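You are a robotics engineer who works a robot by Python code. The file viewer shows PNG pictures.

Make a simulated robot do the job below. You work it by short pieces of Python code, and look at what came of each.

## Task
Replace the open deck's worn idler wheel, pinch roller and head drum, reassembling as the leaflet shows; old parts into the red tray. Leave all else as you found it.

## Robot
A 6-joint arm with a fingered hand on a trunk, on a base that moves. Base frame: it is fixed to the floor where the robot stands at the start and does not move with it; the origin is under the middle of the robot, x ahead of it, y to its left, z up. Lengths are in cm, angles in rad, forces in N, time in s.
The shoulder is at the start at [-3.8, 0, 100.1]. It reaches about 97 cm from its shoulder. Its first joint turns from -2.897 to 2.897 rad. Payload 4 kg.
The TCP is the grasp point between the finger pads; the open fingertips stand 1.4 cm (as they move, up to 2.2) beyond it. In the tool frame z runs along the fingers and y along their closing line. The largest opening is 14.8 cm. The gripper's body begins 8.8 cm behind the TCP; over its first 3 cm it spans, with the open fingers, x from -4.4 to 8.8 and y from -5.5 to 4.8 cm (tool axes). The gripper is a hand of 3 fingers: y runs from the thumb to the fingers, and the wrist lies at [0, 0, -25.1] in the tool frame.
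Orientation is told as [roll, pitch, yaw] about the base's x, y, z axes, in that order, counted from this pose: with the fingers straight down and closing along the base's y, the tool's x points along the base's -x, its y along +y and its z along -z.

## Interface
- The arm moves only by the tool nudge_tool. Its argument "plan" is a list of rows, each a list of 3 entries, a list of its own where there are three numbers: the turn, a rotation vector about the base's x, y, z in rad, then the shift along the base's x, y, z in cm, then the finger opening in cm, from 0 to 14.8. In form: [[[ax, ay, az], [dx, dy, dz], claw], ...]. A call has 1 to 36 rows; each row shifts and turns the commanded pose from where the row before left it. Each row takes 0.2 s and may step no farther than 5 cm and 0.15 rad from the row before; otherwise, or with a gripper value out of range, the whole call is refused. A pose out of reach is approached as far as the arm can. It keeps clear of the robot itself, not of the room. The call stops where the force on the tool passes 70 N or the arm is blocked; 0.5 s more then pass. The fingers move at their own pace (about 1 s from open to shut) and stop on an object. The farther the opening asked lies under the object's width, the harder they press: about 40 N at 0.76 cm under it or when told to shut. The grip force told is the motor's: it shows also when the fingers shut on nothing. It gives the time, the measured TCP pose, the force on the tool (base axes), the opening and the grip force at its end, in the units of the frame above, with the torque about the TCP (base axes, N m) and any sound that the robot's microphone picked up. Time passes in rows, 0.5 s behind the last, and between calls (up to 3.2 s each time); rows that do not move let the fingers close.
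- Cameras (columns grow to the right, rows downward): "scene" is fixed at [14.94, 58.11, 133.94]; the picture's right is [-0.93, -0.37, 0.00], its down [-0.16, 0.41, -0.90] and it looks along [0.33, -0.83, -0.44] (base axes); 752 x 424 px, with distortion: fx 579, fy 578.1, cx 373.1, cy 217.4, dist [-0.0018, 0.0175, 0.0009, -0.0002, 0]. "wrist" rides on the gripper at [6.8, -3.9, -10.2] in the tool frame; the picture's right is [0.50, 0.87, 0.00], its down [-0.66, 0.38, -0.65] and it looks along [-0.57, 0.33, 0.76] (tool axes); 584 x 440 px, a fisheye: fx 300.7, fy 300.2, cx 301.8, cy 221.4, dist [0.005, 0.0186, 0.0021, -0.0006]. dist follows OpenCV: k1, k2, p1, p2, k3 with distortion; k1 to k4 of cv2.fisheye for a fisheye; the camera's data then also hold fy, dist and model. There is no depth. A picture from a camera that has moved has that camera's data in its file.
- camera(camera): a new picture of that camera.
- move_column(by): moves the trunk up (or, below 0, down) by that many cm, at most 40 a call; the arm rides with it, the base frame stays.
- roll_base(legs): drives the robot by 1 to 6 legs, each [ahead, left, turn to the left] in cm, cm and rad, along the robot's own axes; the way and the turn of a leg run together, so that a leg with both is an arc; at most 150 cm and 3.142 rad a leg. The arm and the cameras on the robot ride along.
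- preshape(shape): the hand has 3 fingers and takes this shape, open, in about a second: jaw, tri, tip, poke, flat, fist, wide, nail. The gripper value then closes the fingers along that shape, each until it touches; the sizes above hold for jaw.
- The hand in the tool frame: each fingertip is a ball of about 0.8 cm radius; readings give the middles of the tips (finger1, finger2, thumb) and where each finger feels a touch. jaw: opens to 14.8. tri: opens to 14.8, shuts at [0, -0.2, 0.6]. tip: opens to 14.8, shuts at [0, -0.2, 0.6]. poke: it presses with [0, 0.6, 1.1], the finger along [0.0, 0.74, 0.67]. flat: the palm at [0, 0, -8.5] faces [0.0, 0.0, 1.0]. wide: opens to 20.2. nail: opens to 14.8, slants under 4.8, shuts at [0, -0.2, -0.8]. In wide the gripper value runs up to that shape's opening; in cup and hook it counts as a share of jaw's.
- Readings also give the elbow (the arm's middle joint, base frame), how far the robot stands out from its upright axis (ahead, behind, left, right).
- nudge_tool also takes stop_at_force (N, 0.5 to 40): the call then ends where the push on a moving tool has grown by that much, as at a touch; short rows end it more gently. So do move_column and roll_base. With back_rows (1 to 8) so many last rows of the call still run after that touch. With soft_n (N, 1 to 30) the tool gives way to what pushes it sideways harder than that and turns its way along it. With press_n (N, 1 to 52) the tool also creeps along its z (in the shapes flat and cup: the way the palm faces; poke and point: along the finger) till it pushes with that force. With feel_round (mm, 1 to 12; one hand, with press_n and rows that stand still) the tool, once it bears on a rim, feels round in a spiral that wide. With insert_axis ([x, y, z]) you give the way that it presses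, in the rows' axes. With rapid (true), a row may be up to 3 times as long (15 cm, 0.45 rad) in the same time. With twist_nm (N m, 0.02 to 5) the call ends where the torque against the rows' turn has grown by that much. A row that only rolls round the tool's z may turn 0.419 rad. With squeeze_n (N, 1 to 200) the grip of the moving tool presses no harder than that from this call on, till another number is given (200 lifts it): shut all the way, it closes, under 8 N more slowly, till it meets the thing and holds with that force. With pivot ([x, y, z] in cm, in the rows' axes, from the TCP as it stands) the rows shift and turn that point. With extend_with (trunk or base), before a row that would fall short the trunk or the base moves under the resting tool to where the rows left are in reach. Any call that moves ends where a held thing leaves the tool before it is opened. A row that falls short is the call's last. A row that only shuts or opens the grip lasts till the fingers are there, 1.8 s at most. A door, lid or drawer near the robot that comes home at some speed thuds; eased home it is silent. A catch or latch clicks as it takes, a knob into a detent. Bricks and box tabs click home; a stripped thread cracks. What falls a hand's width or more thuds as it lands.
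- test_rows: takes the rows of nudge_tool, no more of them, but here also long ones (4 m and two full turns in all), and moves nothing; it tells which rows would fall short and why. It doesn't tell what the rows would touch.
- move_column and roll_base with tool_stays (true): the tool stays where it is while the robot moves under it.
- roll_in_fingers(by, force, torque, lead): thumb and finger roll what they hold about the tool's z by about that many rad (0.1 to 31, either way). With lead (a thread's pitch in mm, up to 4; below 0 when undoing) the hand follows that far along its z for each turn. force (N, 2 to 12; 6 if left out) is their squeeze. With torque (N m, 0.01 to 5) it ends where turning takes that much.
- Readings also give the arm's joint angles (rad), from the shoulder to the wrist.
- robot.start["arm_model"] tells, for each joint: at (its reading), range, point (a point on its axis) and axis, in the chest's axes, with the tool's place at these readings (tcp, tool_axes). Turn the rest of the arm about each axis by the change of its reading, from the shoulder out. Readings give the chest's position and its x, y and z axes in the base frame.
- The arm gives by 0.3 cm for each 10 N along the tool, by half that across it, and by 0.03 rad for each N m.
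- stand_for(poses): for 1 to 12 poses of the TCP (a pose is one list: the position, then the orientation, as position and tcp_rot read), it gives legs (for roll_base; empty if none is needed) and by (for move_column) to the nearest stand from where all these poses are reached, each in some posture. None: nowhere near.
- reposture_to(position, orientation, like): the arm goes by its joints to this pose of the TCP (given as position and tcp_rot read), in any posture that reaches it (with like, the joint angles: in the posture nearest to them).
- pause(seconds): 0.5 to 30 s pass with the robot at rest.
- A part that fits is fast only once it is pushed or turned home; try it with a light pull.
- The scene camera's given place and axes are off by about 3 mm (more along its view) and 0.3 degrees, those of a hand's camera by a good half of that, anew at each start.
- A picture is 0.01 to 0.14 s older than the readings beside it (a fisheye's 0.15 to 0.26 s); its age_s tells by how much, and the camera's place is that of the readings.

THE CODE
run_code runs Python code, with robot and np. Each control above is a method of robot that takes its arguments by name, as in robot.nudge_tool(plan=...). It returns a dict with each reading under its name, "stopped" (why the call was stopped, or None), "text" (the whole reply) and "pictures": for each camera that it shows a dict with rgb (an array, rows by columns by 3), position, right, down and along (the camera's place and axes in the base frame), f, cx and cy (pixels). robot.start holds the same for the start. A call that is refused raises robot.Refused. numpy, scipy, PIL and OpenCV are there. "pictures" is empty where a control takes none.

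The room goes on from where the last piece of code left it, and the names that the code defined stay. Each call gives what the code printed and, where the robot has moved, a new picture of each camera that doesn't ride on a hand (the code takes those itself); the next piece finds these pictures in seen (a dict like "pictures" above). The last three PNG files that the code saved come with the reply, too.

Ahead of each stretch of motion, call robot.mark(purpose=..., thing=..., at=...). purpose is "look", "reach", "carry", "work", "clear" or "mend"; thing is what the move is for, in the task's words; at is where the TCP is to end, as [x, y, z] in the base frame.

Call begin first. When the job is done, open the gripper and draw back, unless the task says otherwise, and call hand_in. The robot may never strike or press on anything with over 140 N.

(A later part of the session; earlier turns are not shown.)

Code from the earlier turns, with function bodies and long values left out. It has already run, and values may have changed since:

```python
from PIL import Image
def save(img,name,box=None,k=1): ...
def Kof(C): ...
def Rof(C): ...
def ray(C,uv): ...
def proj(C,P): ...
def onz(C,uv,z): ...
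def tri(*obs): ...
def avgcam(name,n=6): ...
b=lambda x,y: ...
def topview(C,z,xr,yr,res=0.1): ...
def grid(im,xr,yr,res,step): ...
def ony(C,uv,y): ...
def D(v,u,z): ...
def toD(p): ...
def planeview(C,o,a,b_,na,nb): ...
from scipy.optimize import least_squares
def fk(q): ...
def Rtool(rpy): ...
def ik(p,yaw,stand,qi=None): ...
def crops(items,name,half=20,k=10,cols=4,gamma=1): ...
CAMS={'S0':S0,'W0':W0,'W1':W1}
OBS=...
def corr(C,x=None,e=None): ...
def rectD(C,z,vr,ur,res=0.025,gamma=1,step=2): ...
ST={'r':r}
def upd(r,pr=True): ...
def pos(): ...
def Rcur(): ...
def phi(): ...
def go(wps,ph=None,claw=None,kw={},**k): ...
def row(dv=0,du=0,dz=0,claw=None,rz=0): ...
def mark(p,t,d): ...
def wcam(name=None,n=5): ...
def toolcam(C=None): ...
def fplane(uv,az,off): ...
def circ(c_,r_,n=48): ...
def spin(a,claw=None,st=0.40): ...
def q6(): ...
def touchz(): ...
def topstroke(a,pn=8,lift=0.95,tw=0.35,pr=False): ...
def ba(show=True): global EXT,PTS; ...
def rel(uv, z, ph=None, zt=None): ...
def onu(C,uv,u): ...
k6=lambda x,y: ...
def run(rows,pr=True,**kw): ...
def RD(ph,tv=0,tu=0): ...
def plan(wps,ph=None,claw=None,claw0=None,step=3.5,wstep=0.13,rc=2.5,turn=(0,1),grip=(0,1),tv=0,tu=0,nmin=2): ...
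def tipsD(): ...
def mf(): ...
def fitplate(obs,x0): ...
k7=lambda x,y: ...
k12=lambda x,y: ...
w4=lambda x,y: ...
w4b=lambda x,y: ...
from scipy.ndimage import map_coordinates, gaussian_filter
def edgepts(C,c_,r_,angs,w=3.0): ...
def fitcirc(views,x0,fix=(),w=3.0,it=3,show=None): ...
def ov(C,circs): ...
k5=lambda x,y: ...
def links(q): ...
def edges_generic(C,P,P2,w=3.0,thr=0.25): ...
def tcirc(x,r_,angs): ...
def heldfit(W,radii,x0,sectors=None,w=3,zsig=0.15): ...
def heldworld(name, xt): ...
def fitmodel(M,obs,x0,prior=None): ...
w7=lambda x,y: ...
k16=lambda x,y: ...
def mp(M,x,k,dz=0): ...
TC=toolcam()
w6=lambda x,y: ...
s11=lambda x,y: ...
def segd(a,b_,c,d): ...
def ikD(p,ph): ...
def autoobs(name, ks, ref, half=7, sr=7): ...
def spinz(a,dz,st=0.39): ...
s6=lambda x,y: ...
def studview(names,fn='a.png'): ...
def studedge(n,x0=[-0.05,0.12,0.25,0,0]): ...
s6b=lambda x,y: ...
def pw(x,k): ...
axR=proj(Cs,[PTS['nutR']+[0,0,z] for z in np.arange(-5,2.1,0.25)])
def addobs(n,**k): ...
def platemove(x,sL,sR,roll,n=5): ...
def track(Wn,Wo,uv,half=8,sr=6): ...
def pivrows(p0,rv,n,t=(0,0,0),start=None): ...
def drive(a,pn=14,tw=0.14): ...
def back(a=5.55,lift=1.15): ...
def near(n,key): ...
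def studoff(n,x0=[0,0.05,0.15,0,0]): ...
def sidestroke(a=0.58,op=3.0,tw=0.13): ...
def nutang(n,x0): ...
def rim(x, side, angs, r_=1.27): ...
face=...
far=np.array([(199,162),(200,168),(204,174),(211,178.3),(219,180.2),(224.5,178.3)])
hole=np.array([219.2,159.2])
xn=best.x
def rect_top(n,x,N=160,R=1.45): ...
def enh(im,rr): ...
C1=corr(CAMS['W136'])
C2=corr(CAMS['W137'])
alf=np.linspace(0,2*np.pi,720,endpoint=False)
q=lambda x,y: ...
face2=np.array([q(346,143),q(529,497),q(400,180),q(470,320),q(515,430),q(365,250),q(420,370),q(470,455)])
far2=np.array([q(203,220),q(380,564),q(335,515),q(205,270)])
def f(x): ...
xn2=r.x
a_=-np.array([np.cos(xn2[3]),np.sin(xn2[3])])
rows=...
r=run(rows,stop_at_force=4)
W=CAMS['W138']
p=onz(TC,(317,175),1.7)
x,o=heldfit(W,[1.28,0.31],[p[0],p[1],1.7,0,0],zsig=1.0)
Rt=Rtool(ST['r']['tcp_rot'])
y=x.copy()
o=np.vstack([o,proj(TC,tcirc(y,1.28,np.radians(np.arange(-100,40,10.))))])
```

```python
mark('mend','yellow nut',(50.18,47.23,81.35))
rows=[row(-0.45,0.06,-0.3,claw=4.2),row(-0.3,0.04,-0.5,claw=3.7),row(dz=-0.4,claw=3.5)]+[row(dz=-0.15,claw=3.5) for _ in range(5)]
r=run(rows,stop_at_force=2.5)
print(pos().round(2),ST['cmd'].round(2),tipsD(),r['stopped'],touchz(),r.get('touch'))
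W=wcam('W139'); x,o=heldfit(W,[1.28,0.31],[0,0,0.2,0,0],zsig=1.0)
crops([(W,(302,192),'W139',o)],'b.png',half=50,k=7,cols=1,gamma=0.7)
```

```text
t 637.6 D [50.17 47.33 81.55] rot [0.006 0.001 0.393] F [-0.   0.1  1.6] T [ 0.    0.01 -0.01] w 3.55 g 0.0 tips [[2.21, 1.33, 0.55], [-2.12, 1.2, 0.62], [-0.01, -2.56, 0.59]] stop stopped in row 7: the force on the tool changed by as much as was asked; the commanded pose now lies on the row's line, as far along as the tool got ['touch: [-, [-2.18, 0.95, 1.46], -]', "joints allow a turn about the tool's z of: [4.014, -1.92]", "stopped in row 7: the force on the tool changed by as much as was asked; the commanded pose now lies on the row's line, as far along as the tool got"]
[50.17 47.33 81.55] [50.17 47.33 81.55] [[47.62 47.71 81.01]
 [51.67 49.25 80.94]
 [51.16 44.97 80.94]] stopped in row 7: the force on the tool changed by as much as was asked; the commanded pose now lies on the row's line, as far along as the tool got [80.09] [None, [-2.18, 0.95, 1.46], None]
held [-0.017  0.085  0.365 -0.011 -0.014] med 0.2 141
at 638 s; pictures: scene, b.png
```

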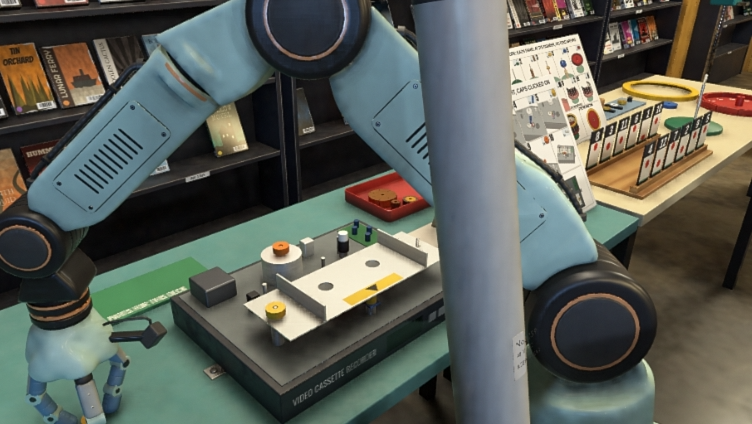

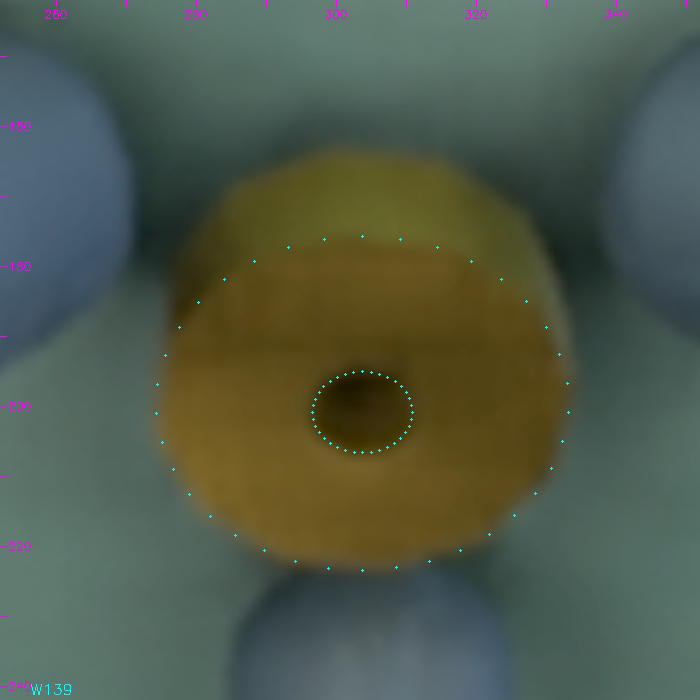

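```python
r=run([row(),row(),row(),row(claw=0),row(claw=0)],press_n=5,squeeze_n=6)
print(pos().round(2),ST['cmd'].round(2),r.get('touch'))
W=wcam('W140'); x,o=heldfit(W,[1.28,0.31],[0,0.05,0.3,0,0],zsig=1.0)
mark('carry','yellow nut',(42.57,-1.55,91.05))
r=run([row(dz=0.3),row(dz=0.5),row(dz=0.7),row()])
W2=wcam('W141'); x2,o2=heldfit(W2,[1.28,0.31],[0,0.05,0.3,0,0],zsig=1.0)
crops([(W,(302,192),'W140',o),(W2,(302,192),'W141',o2),(CAMS['W116'],(302,192),'W116'),(CAMS['W134'],(302,192),'W134')],'b.png',half=40,k=6,cols=2,gamma=0.7)
```

```text
t 639.1 D [50.19 47.28 81.56] rot [ 0.004 -0.001  0.393] F [ 0.9 -1.3  5.5] T [-0.   -0.02  0.  ] w 2.19 g 4.6 tips [[1.69, 1.04, 0.62], [-1.75, 1.11, 0.62], [-0.06, -1.95, 0.59]] stop None ['mean force: [-0.13, -0.4, 4.21]', 'touch: [[1.39, 0.68, 1.13], [-1.33, 0.78, 1.05], [0.14, -1.78, 1.19]]', "joints allow a turn about the tool's z of: [4.014, -1.92]"]
[50.19 47.28 81.56] [50.17 47.33 81.41] [[1.39, 0.68, 1.13], [-1.33, 0.78, 1.05], [0.14, -1.78, 1.19]]
held [ 0.026  0.165  0.265  0.003 -0.003] med 0.22 141
t 640.1 D [50.11 47.19 82.69] rot [0.006 0.001 0.393] F [ 0.1 -0.7  0. ] T [-0.03 -0.01 -0.01] w 2.31 g 5.6 tips [[1.55, 0.85, 0.45], [-1.55, 0.91, 0.51], [0.12, -1.8, 0.69]] stop None ['touch: [[1.1, 0.59, 0.51], [-1.09, 0.7, 0.49], [0.23, -1.27, 0.56]]', "joints allow a turn about the tool's z of: [4.014, -1.92]"]
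held [ 0.007  0.184  0.294 -0.003 -0.02 ] med 0.24 133
at 640 s; pictures: scene, b.png
```

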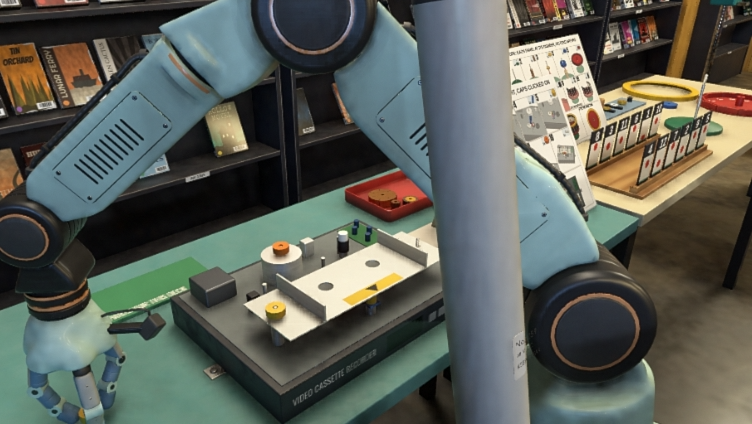

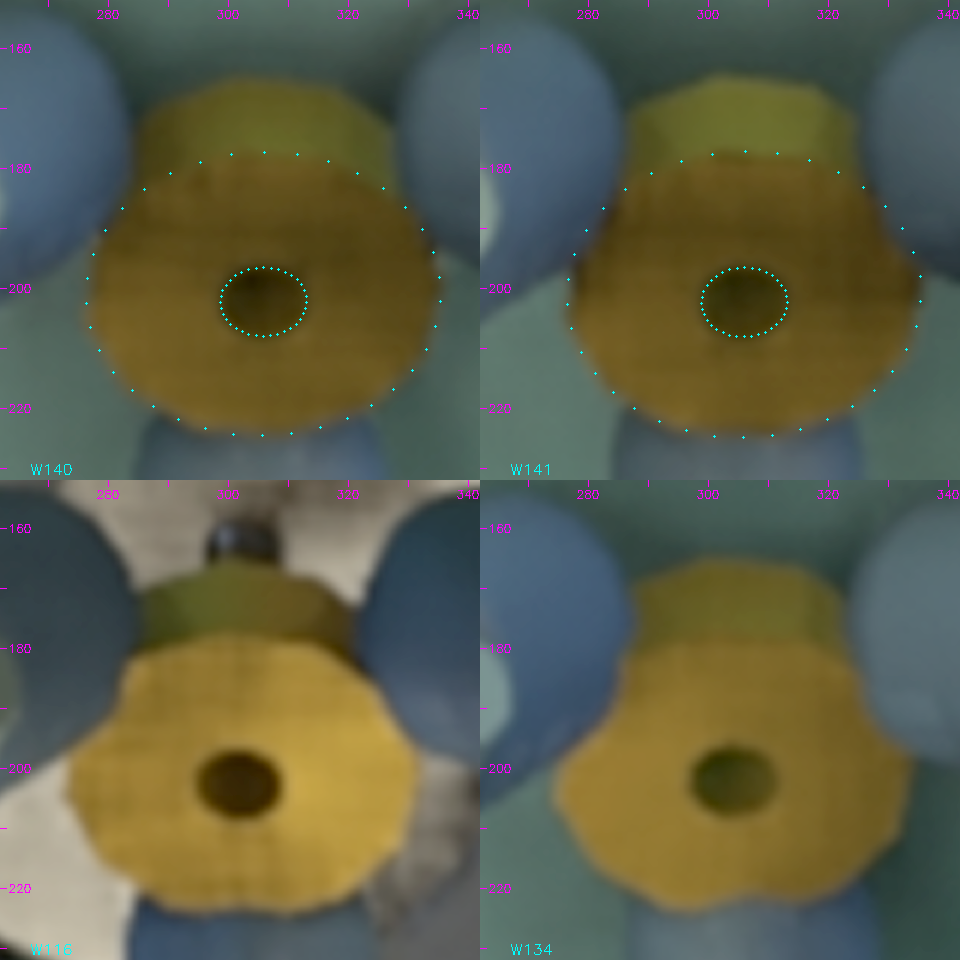

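```python
c=ST['cmd'].copy()
r=go([(c[0]-0.5,c[1]-1,85.5),(43.5,36,93.7),(42.56,1.0,93.7),(42.58,-1.72,93.5),(42.58,-1.75,92.9)],ph=0.0,step=2.8,turn=(0.1,0.8))
if not r['stopped']: r=run([row()],pr=False)
print(pos().round(2),ST['cmd'].round(2),r['ft_force'],r.get('touch'),r['grip_width'],q6())
W=wcam('W142'); x,o=heldfit(W,[1.28,0.31],[0,0.15,0.3,0,0],zsig=0.5); S=avgcam('scene',8); CAMS['S23']=S
save(W['rgb'],'a.png',k=2)
crops([(S,(417,232),'S23'),(CAMS['S0'],(417,232),'S0')],'b.png',half=25,k=11,cols=2)
```

```text
t 644.8 D [42.72 -1.8  92.77] rot [ 0.001  0.001 -0.001] F [-0.2  0.5 -0.2] T [ 0.02 -0.01  0.  ] w 2.26 g 5.6 tips [[1.55, 0.85, 0.45], [-1.55, 0.91, 0.51], [0.03, -1.77, 0.51]] stop None ['touch: [[1.15, 0.72, 0.57], [-0.87, 0.88, 0.48], [0.17, -1.21, 0.46]]', "joints allow a turn about the tool's z of: [5.061, -0.873]"]
[42.71 -1.78 92.77] [42.64 -1.77 92.84] [0.0, 0.2, -0.4] [[1.13, 0.74, 0.58], [-0.88, 0.81, 0.51], [0.2, -1.25, 0.56]] 2.26 -2.033
held [-0.012  0.233  0.332 -0.01  -0.032] med 0.29 135
at 645 s; pictures: scene, a.png, b.png
```

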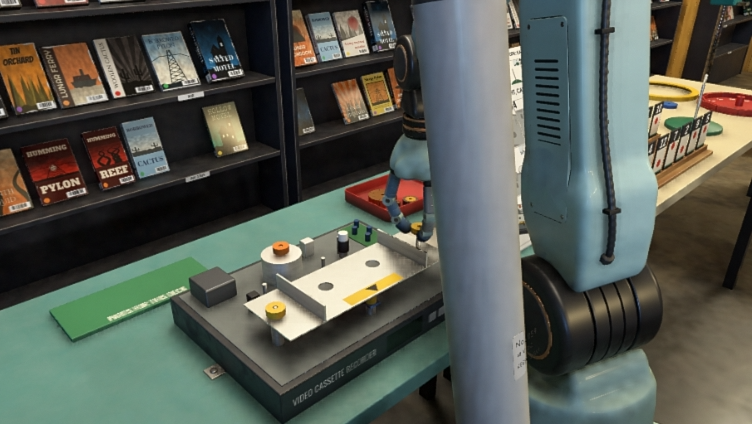

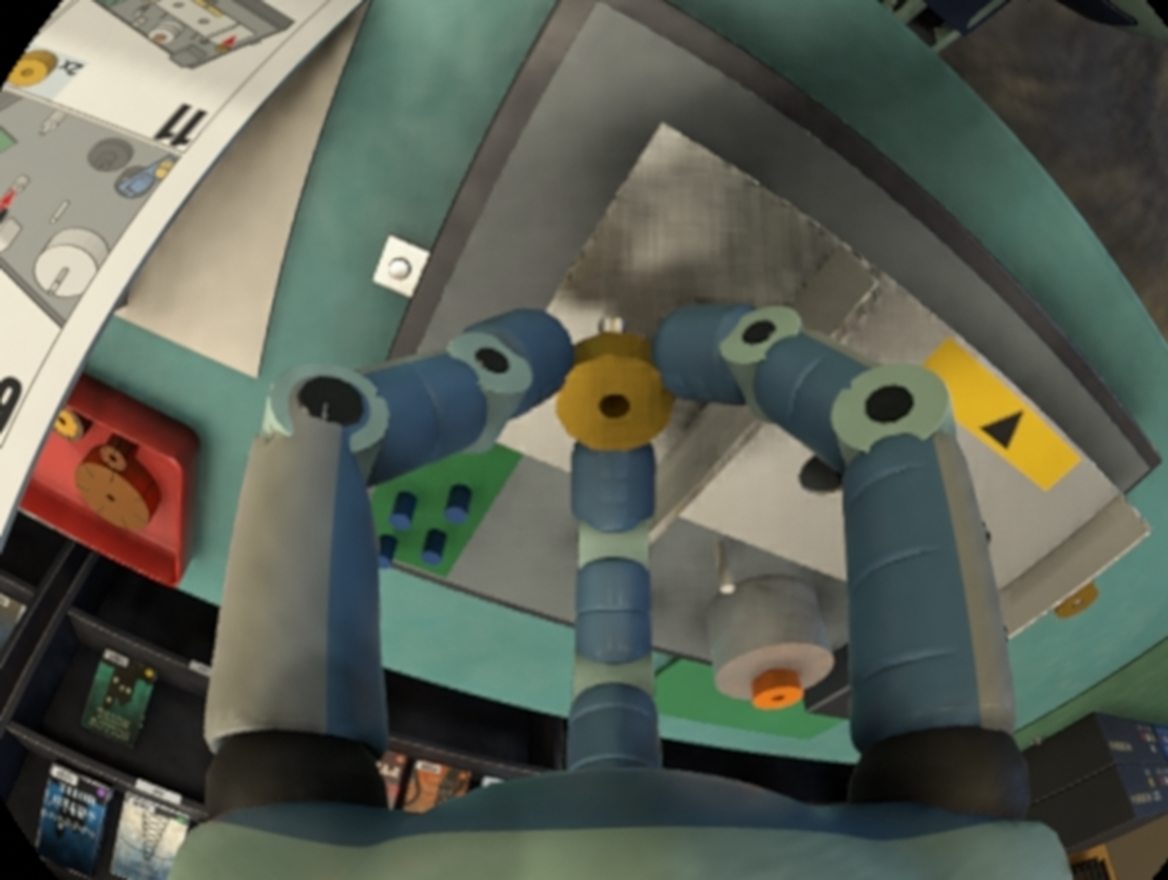

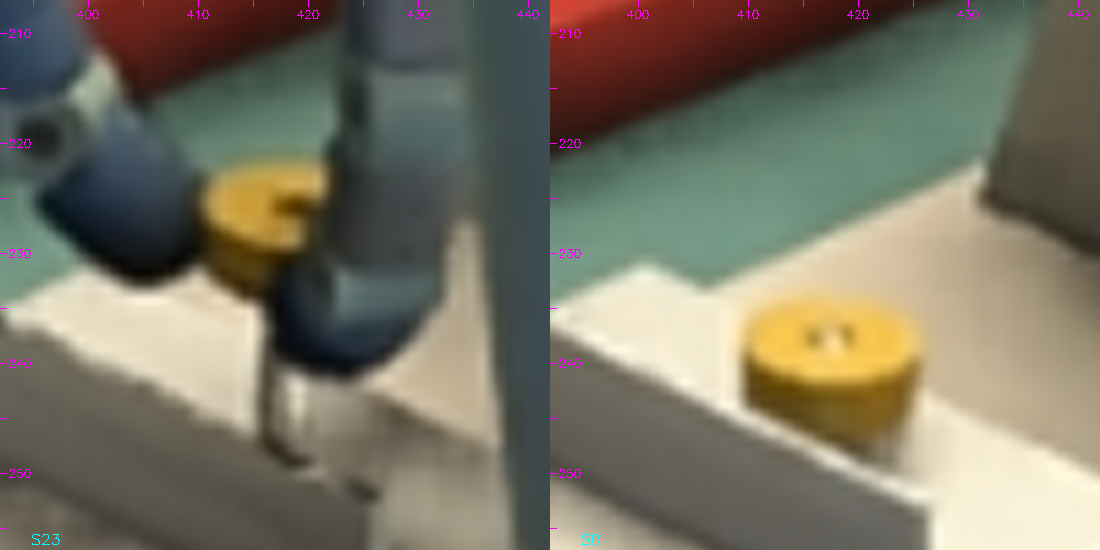

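```python
W=CAMS['W142']; S=CAMS['S23']
print(type(axR), np.array(axR).shape)
x,o=heldfit(W,[1.28,0.31],[0,0.2,0.33,0,0],zsig=0.1)
Rt=Rtool(ST['r']['tcp_rot']); print('nut',toD(np.array(ST['r']['position'])+Rt@x[:3]).round(2))
# nut axis in wrist picture
ax=np.array([proj(TC,x[:3]+[0,0,d])[0] for d in np.arange(0,3.6,0.25)])
Cs=corr(S); off=np.array([417.2,238.2])-proj(Cs,D(42.59,-1.6,90.6))[0]; print('off',off)
ring=proj(Cs,circ((42.59,-1.6,92.45),1.28,36))+off; ring2=proj(Cs,circ((42.59,-1.6,92.45),0.31,12))+off
axs=np.array([proj(Cs,D(42.59,-1.6,z))[0]+off for z in np.arange(89.2,92.6,0.3)])
crops([(W,(306,178),'W142',np.vstack([ax,o]))],'a.png',half=32,k=12,cols=1,gamma=0.8)
crops([(S,(417,234),'S23',np.vstack([ring,ring2,axs])),(CAMS['S22'],(417,234),'S22',axs)],'b.png',half=18,k=16,cols=2)
print([ (proj(Cs,D(42.59+dv,-1.6+du,92.45+dz))[0]-proj(Cs,D(42.59,-1.6,92.45))[0]).round(2) for dv,du,dz in((1,0,0),(0,1,0),(0,0,1))])
```

```text
<class 'numpy.ndarray'> (29, 2)
held [-0.015  0.235  0.337 -0.008 -0.034] med 0.29 137
nut [42.73 -1.54 92.43]
off [-0.236  0.591]
[array([-4.75, -2.14]), array([-4.37,  2.04]), array([ 0.25, -5.74])]
at 645 s; pictures: a.png, b.png
```

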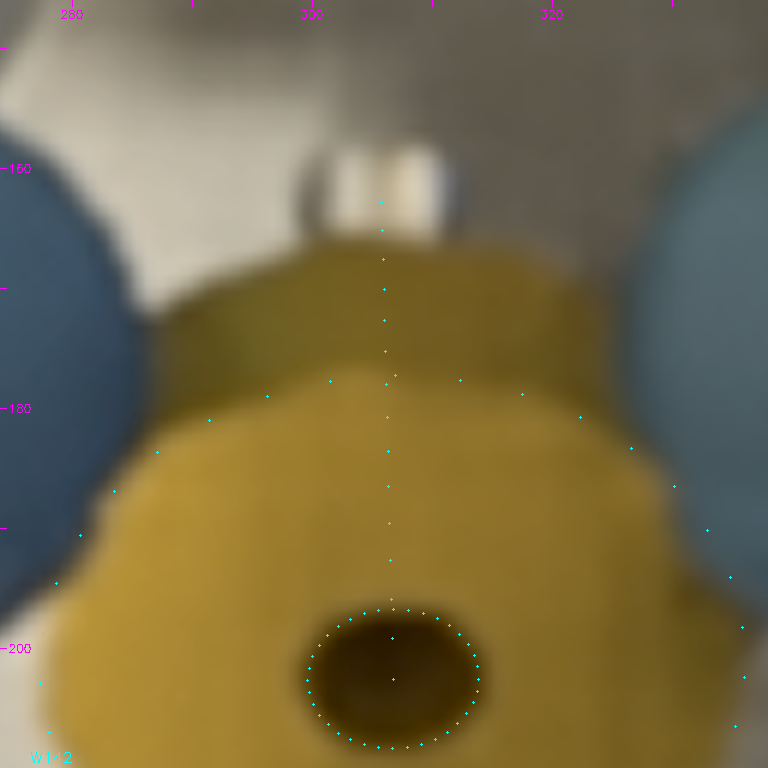

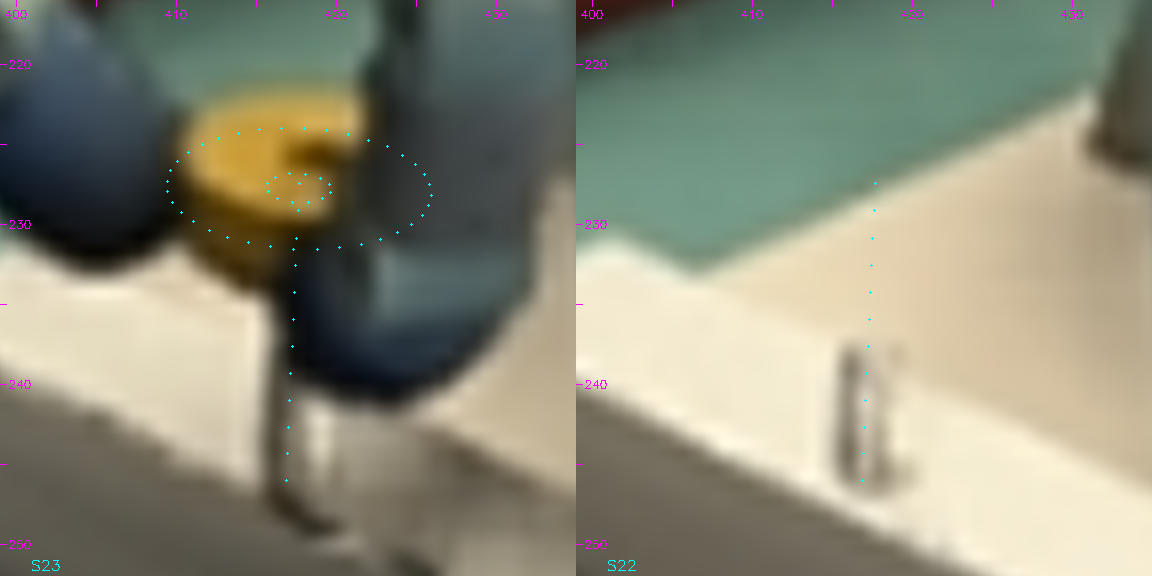

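```python
S=avgcam('scene',8); CAMS['S24']=S
A=CAMS['S22']['rgb']; B=CAMS['S24']['rgb']
box=(235,205,445,350)
im=np.vstack([np.array(Image.fromarray(a).crop(box).resize((1050,725),Image.LANCZOS)) for a in (A,B)])
Image.fromarray(im).save('a.png')
d=np.clip(128+3*(B.astype(float)-A.astype(float)),0,255).astype(np.uint8); save(d,'b.png',box=(150,170,460,424),k=3.5)
print(S['position'],CAMS['S22']['position'])
```

```text
[ 14.94  58.11 133.94] [ 14.94  58.11 133.94]
at 645 s; pictures: a.png, b.png
```

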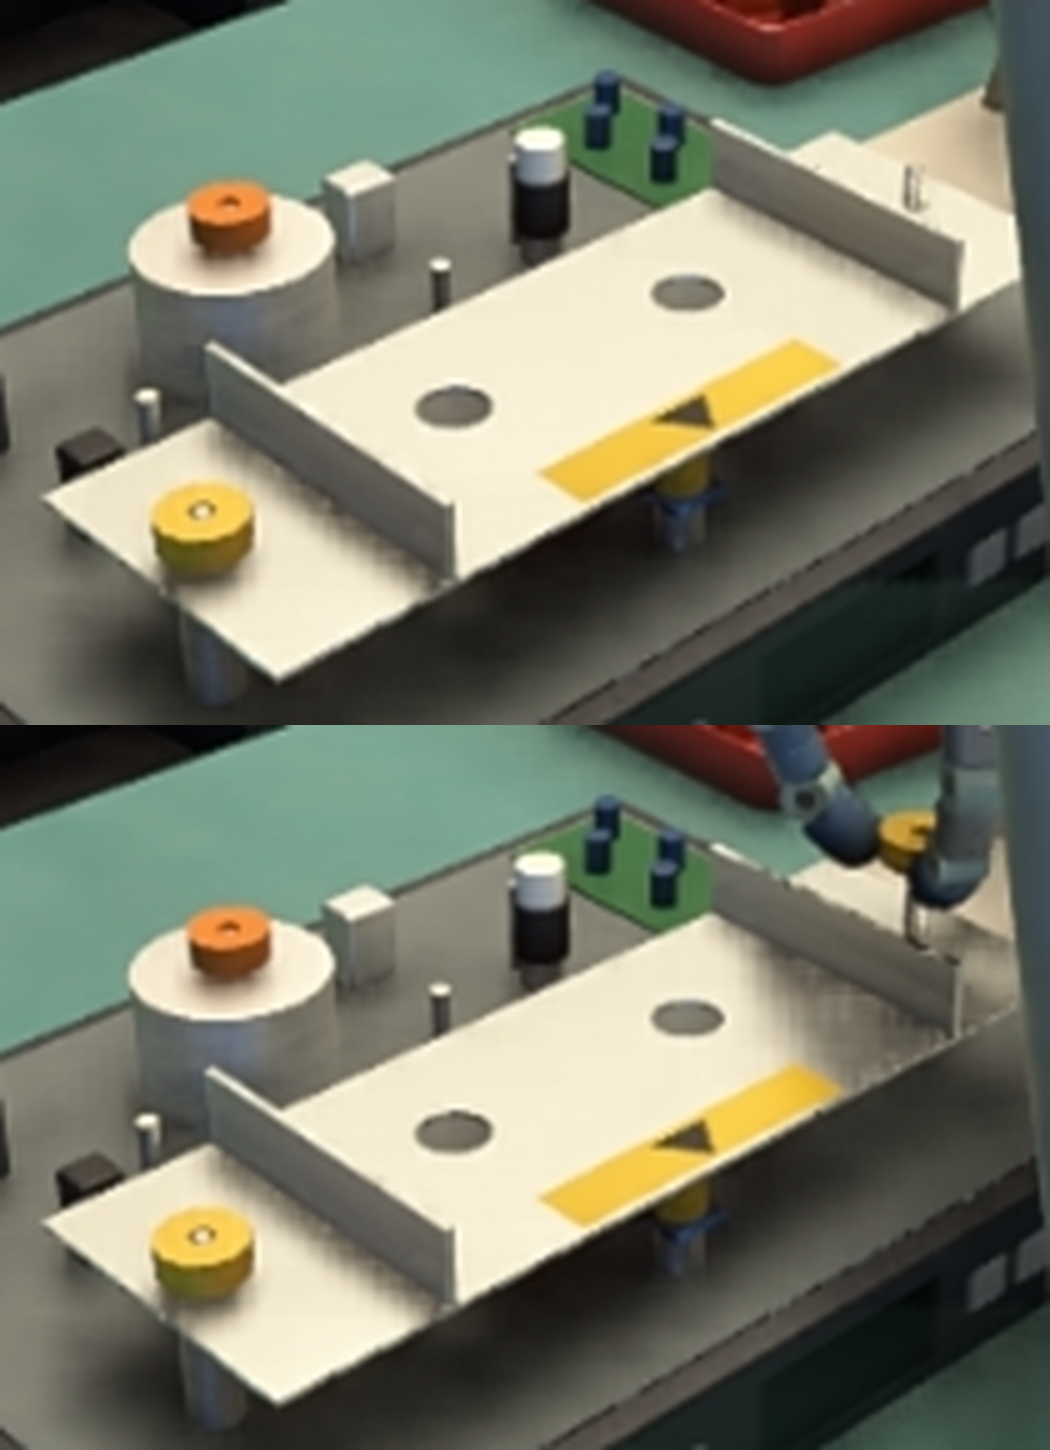

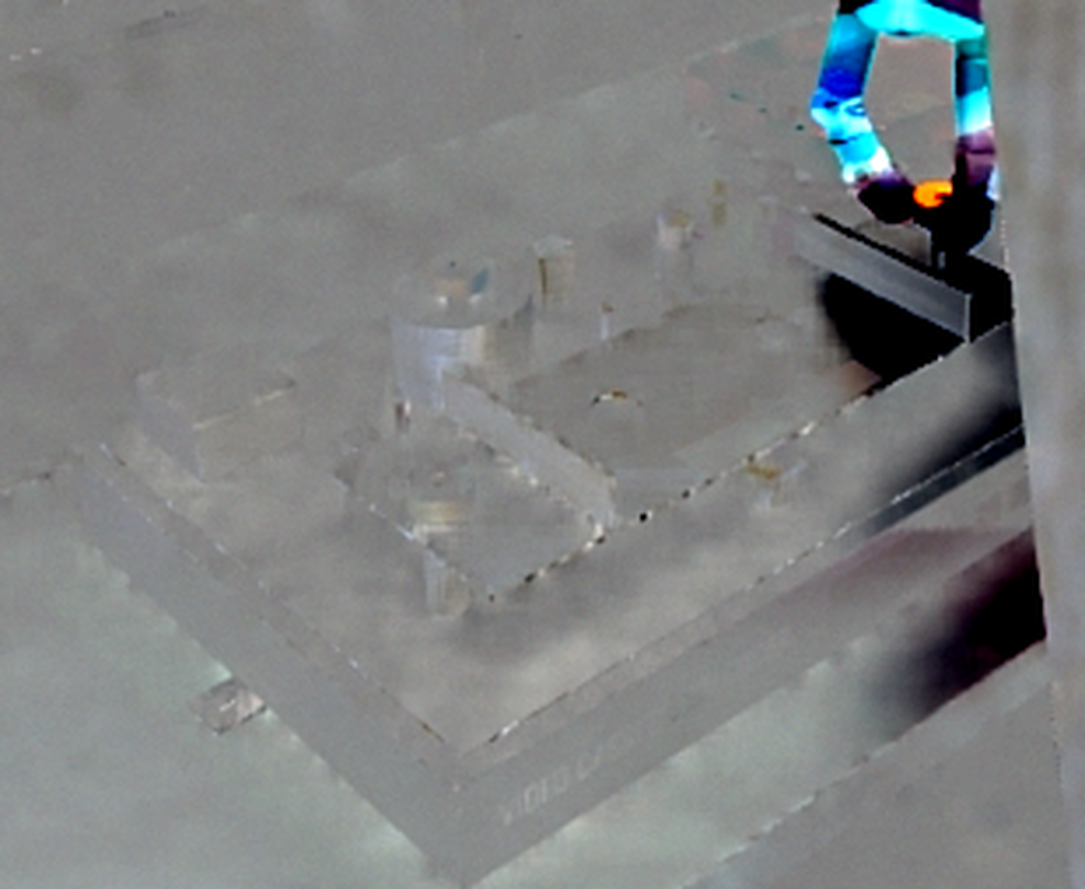

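```python
S=CAMS['S24']; S0=CAMS['S0']
def yel(im): 
    g=im.astype(float); return (g[...,0]-g[...,2])/(g.sum(2)+60)
for nm,C,y0 in(('S0',S0,237.8),('S24',S,225.7)):
    Y=yel(C['rgb']); L=C['rgb'].astype(float)@[.4,.5,.1]
    xs=np.arange(406,428.1,1)
    print(nm,'yel',map_coordinates(Y,[xs*0+y0,xs],order=1).round(2)); print('   lum',map_coordinates(L,[xs*0+y0,xs],order=1).round(0))
    ys=np.arange(-6,7.1,1)+round(y0); print('   col',ys[0],map_coordinates(L,[ys,ys*0+(417.2 if nm=='S0' else 418.2)],order=1).round(0))
crops([(S0,(417,238),'S0'),(S,(418,226),'S24')],'b.png',half=12,k=24,cols=2)
o_=autoobs('W142',['knob','holeR','pcb','pinR','nutL'],'W10') if 'W10' in OBS else None
print({k:list(OBS[k].keys()) for k in('W8','W9','W10') if k in OBS},{k:EXT[k].round(3) for k in('W8','W9','W10') if k in EXT})
```

```text
S0 yel [0.05 0.05 0.06 0.11 0.2  0.26 0.28 0.29 0.29 0.28 0.28 0.18 0.18 0.27 0.28 0.29 0.29 0.28 0.24 0.19 0.14 0.1  0.09]
   lum [235. 236. 241. 228. 195. 201. 206. 207. 205. 187. 157. 198. 215. 167. 196. 206. 203. 202. 209. 205. 193. 188. 186.]
   col 232.0 [211. 211. 210. 207. 202. 193. 203. 213. 210. 204. 132.  92.  95.  95.]
S24 yel [-0.08 -0.08 -0.06  0.01  0.15  0.19  0.24  0.29  0.31  0.3   0.3   0.37  0.42  0.4   0.29  0.16  0.1   0.01 -0.01 -0.02 -0.02 -0.02 -0.02]
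   lum [ 55.  54.  51.  48.  67. 134. 168. 168. 164. 165. 159. 116.  87.  69.  71.  71.  43.  40.  45.  52.  59.  65.  67.]
   col 220.0 [125. 126. 149. 170. 170. 106.  74. 124. 140. 137.  55.  27.  26.  26.]
W142 knob [381.4 355.9] 0.13; W142 holeR [408.2 242.8] 0.31; W142 pcb [271.4 218.4] 0.76; W142 pinR [359.8 298.9] 0.45; W142 nutL [533.2 309.2] 0.3; 
{'W8': ['nutR'], 'W9': ['nutR'], 'W10': ['nutR']} {'W8': array([-0.021, -0.079,  0.042, -0.001,  0.001,  0.   ]), 'W9': array([ 0.02 ,  0.058,  0.006,  0.001, -0.   ,  0.001]), 'W10': array([-0.106, -0.09 , -0.053, -0.001,  0.002, -0.001])}
at 645 s; pictures: b.png
```

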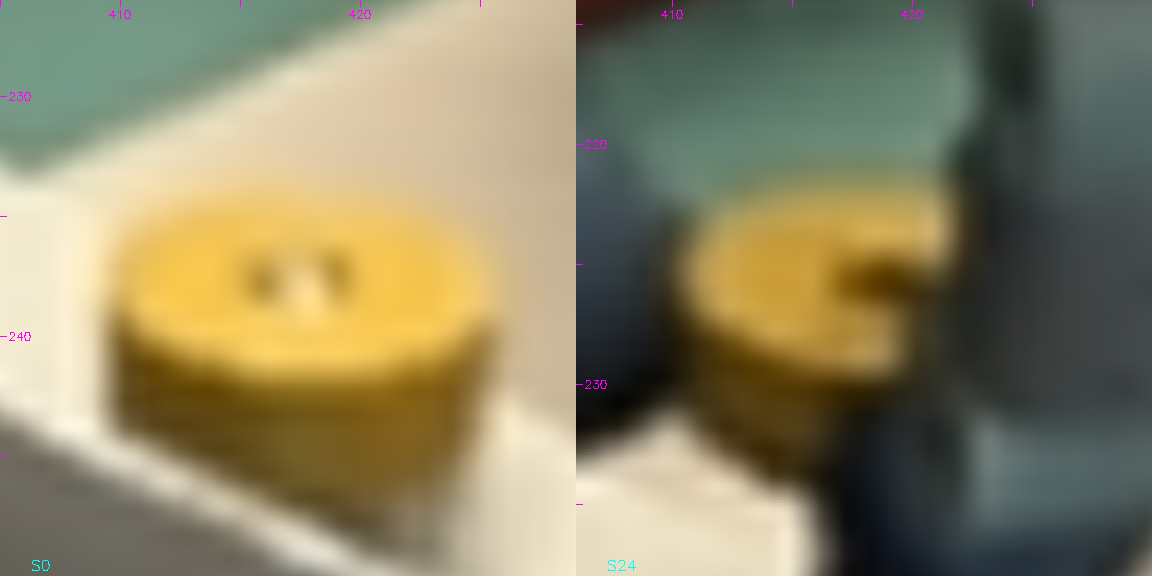

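```python
rows=[row(0.07,0.04,-0.45),row(dz=-0.35)]+[row(dz=-0.17) for _ in range(8)]
r=run(rows,stop_at_force=2.0)
print(pos().round(2),ST['cmd'].round(2),r['stopped'],r.get('touch'))
W=wcam('W143'); x,o=heldfit(W,[1.28,0.31],[0,0.2,0.3,0,0],zsig=0.3); S=avgcam('scene',8); CAMS['S25']=S
crops([(W,(306,192),'W143',o),(CAMS['W117'],(306,192),'W117')],'a.png',half=40,k=8,cols=2,gamma=0.8)
crops([(CAMS['S0'],(417,238),'S0'),(S,(417,238),'S25')],'b.png',half=14,k=20,cols=2)
```

```text
t 647.5 D [42.6  -1.66 91.  ] rot [-0.001  0.001 -0.001] F [-0.1  0.8 -1.4] T [ 0.04 -0.04  0.01] w 2.17 g 6.3 tips [[1.52, 1.04, 0.5], [-1.49, 0.87, 0.59], [0.03, -1.77, 0.51]] stop stopped in row 10: the force on the tool changed by as much as was asked; the commanded pose now lies on the row's line, as far along as the tool got ['touch: [[1.12, 0.67, 0.42], [-0.92, 0.86, 0.65], [0.22, -1.21, 0.51]]', "joints allow a turn about the tool's z of: [5.061, -0.873]", "stopped in row 10: the force on the tool changed by as much as was asked; the commanded pose now lies on the row's line, as far along as the tool got"]
[42.6  -1.66 91.  ] [42.71 -1.73 91.  ] stopped in row 10: the force on the tool changed by as much as was asked; the commanded pose now lies on the row's line, as far along as the tool got [[1.12, 0.67, 0.42], [-0.92, 0.86, 0.65], [0.22, -1.21, 0.51]]
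held [-0.006  0.238  0.339 -0.01  -0.013] med 0.29 136
at 648 s; pictures: scene, a.png, b.png
```

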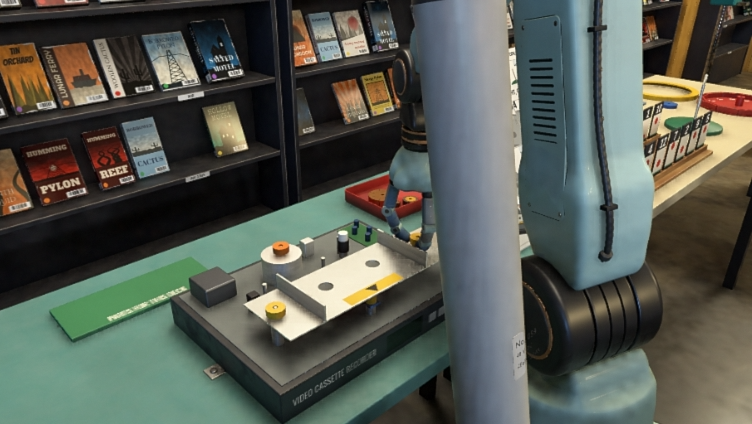

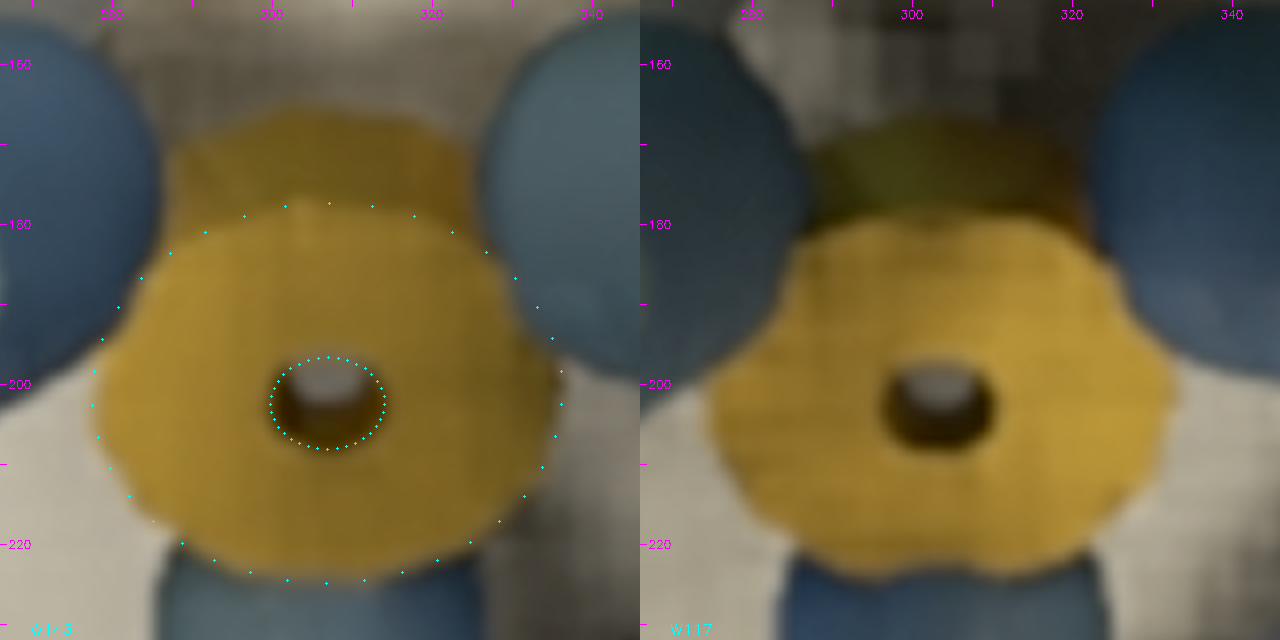

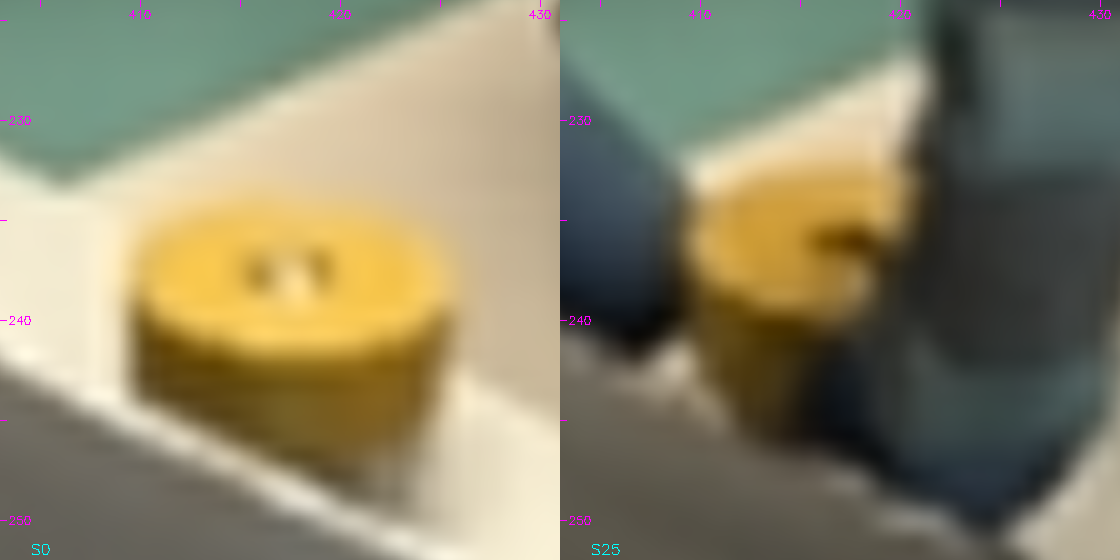

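```python
mark('work','right yellow nut',(42.62,-1.6,91.0))
r=run([row(),row(rz=-0.15),row(rz=-0.15),row(rz=-0.12)],press_n=2,twist_nm=0.1)
print(pos().round(2),ST['cmd'].round(2),r['stopped'],r.get('touch'),[l for l in r['text'].split('\n') if 'heard' in l])
r=run([row(claw=3.5),row(claw=3.5),row(claw=3.5)])
print(r.get('touch'),r['grip_width'],tipsD())
W=wcam('W144'); x,o=heldfit(W,[1.28,0.31],[0,0.15,0.25,0,0],zsig=0.3)
crops([(W,(306,192),'W144',o)],'a.png',half=40,k=8,cols=1,gamma=0.8)
```

```text
t 649.3 D [42.6  -1.71 90.95] rot [-0.002  0.    -0.418] F [-0.  -0.1  1.2] T [0.06 0.01 0.08] w 2.24 g 5.8 tips [[1.65, 0.87, 0.52], [-1.49, 0.96, 0.56], [0.03, -1.77, 0.51]] stop stopped in row 4: the torque grew by the amount asked; the commanded pose is now the measured one ['touch: [[1.16, 0.77, 0.53], [-0.82, 0.76, 0.54], [0.15, -1.25, 0.5]]', "joints allow a turn about the tool's z of: [4.538, -1.396]", 'stopped in row 4: the torque grew by the amount asked; the commanded pose is now the measured one']
[42.6  -1.71 90.95] [42.71 -1.73 90.95] stopped in row 4: the torque grew by the amount asked; the commanded pose is now the measured one [[1.16, 0.77, 0.53], [-0.82, 0.76, 0.54], [0.15, -1.25, 0.5]] []
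t 651.0 D [42.76 -2.01 91.  ] rot [ 0.     0.    -0.418] F [ 2.5 -9.1  2.2] T [0.14 0.05 0.13] w 3.56 g 0.1 tips [[2.17, 1.08, 0.51], [-2.14, 1.2, 0.57], [0.01, -2.51, 0.54]] stop None ['mean force: [-0.57, -3.87, 1.21]', 'touch: [[3.93, 2.58, -0.58], -, -]', "joints allow a turn about the tool's z of: [4.538, -1.396]"]
[[3.93, 2.58, -0.58], None, None] 3.56 [[41.22 -0.14 90.49]
 [45.2  -1.78 90.43]
 [41.73 -4.3  90.46]]
held [ 0.472 -0.089 -0.55   0.046  0.134] med 0.34 53
at 651 s; pictures: scene, a.png
```

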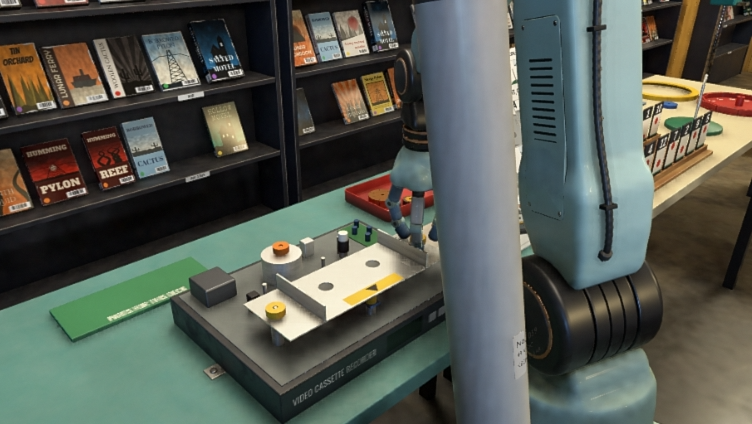

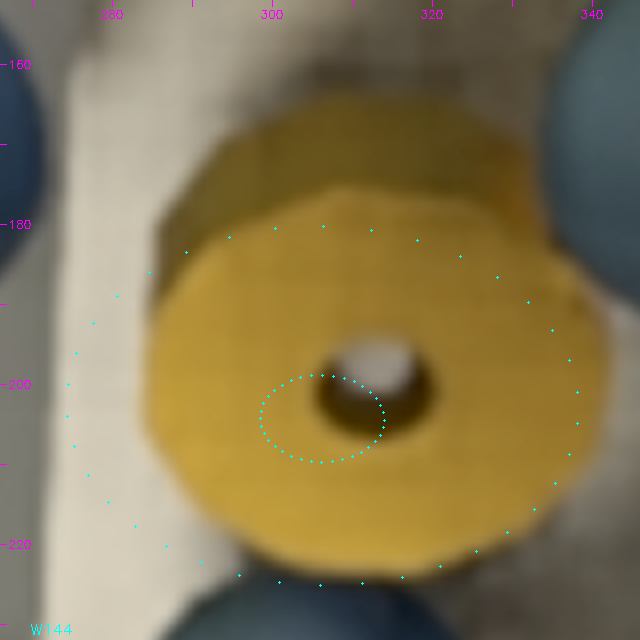

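```python
r=run([row(dz=0.5,du=-0.12,claw=3.3),row(dz=0.6,claw=3.3),row(dz=0.6,du=0.1,claw=3.3)])
print(r.get('touch'))
r=go([(42.65,-1.6,93.1),(42.65,-1.6,92.7)],ph=0.75,claw=1.25,turn=(0.2,1),wstep=0.14)
r=run([row(),row()],pr=False)
print(pos().round(2),ST['cmd'].round(2),r['ft_force'],r.get('touch'),r['grip_width'],q6(),tipsD())
W=wcam('W145'); S=avgcam('scene',6); CAMS['S26']=S
save(W['rgb'],'a.png',box=(200,110,410,270),k=5)
crops([(CAMS['S0'],(410,238),'S0'),(S,(410,238),'S26')],'b.png',half=28,k=10,cols=2)
```

```text
t 652.1 D [42.71 -1.83 92.51] rot [-0.005 -0.002 -0.421] F [-0.4  0.5  0.1] T [-0.01 -0.05  0.  ] w 3.28 g 0.0 tips [[2.11, 1.22, 0.59], [-2.18, 1.18, 0.54], [0.01, -2.51, 0.54]] stop None ["joints allow a turn about the tool's z of: [4.538, -1.396]"]
None
t 655.2 D [42.63 -1.51 92.78] rot [-0.002 -0.001  0.746] F [ 0.3 -0.1  0. ] T [ 0.    0.02 -0.02] w 1.27 g 0.0 tips [[0.98, 0.57, 0.51], [-1.01, 0.63, 0.54], [-0.03, -1.27, 0.48]] stop None ["joints allow a turn about the tool's z of: [5.76, -0.175]"]
[42.63 -1.51 92.78] [42.64 -1.56 92.74] [0.0, 0.1, -0.1] None 1.27 -2.779 [[41.25 -1.76 92.23]
 [43.1  -0.1  92.17]
 [43.61 -2.53 92.14]]
at 656 s; pictures: scene, a.png, b.png
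```

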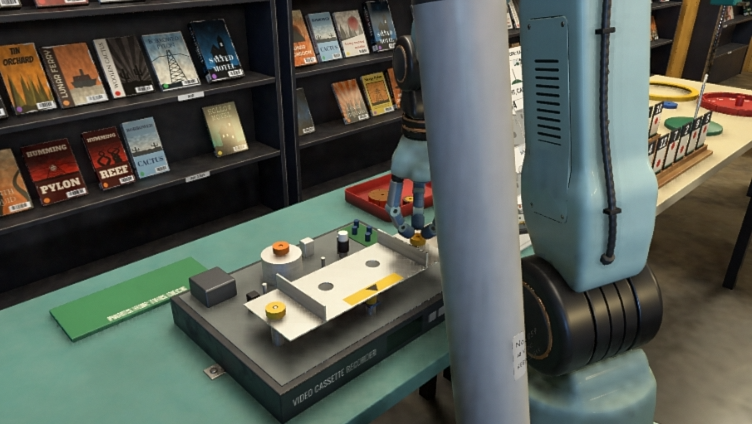

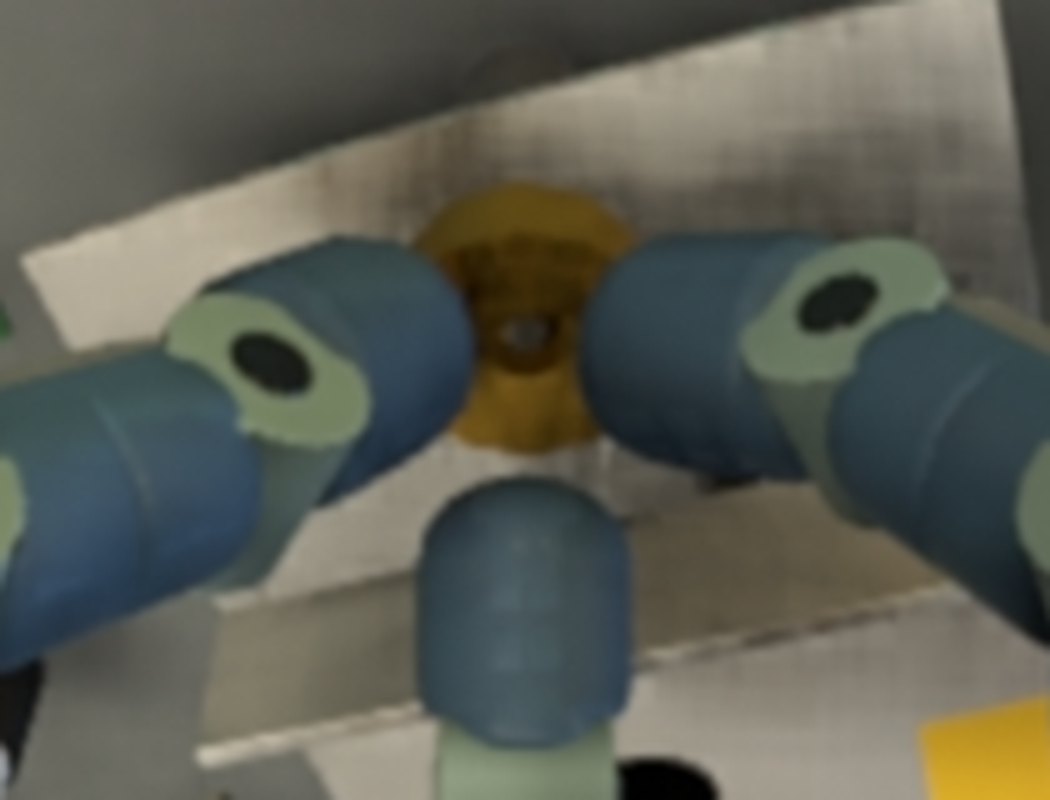

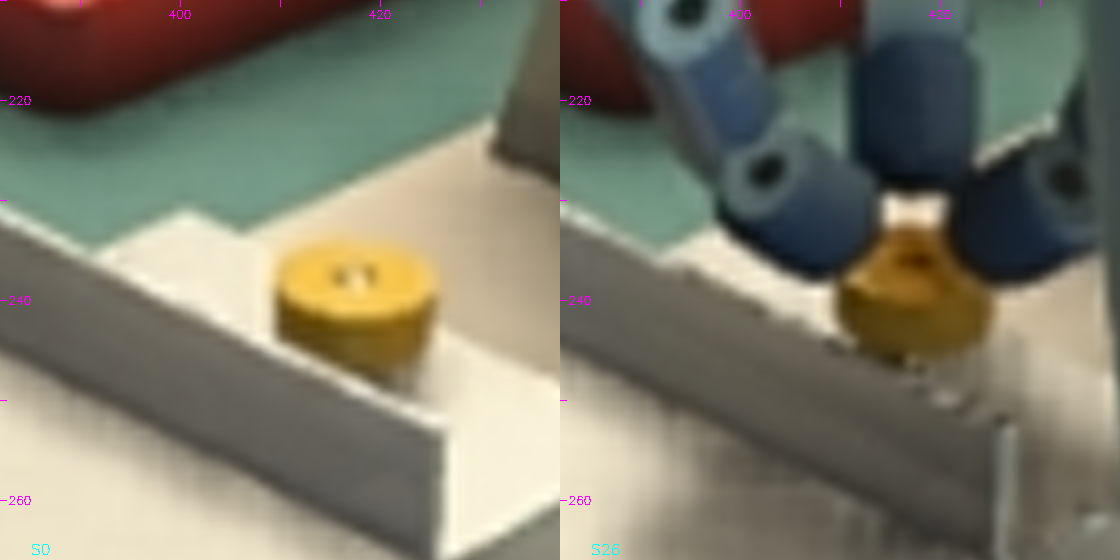

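```python
mark('work','right yellow nut',(42.63,-1.55,92.1))
def drive2(a,dz0=0,pn=14,tw=0.14):
    r=run([row(dz=dz0),row(),row()],press_n=pn,pr=False); print('on',pos().round(2),r['ft_force'],touchz())
    r=run(spin(a),press_n=pn,twist_nm=tw); print(q6(),touchz(),ST['cmd'].round(2),[l for l in r['text'].split('\n') if 'heard' in l])
    return r
r=drive2(-5.5,-0.3)
W=wcam('W146'); S=avgcam('scene',6); CAMS['S27']=S
crops([(CAMS['W145'],(304,178),'W145'),(W,(304,182),'W146'),(CAMS['W118'],(304,182),'W118'),(CAMS['W119'],(304,182),'W119')],'a.png',half=25,k=7,cols=4,gamma=0.7)
```

```text
on [42.57 -1.63 92.34] [-3.5, 1.0, 15.1] [91.05 90.98 91.05]
t 660.2 D [42.77 -1.65 92.21] rot [0.004 0.    1.531] F [ 1.3  0.7 14.4] T [-0.12  0.07  0.02] w 1.34 g 0.0 tips [[1.23, 0.69, 0.52], [-1.3, 0.72, 0.61], [-0.02, -1.41, 0.64]] stop None ['touch: [[1.1, 0.55, 1.46], [-1.14, 0.71, 1.45], -]', "joints allow a turn about the tool's z of: [0.175, -5.585]"]
2.721 [90.75 90.76] [42.64 -1.56 91.79] []
at 660 s; pictures: scene, a.png
```

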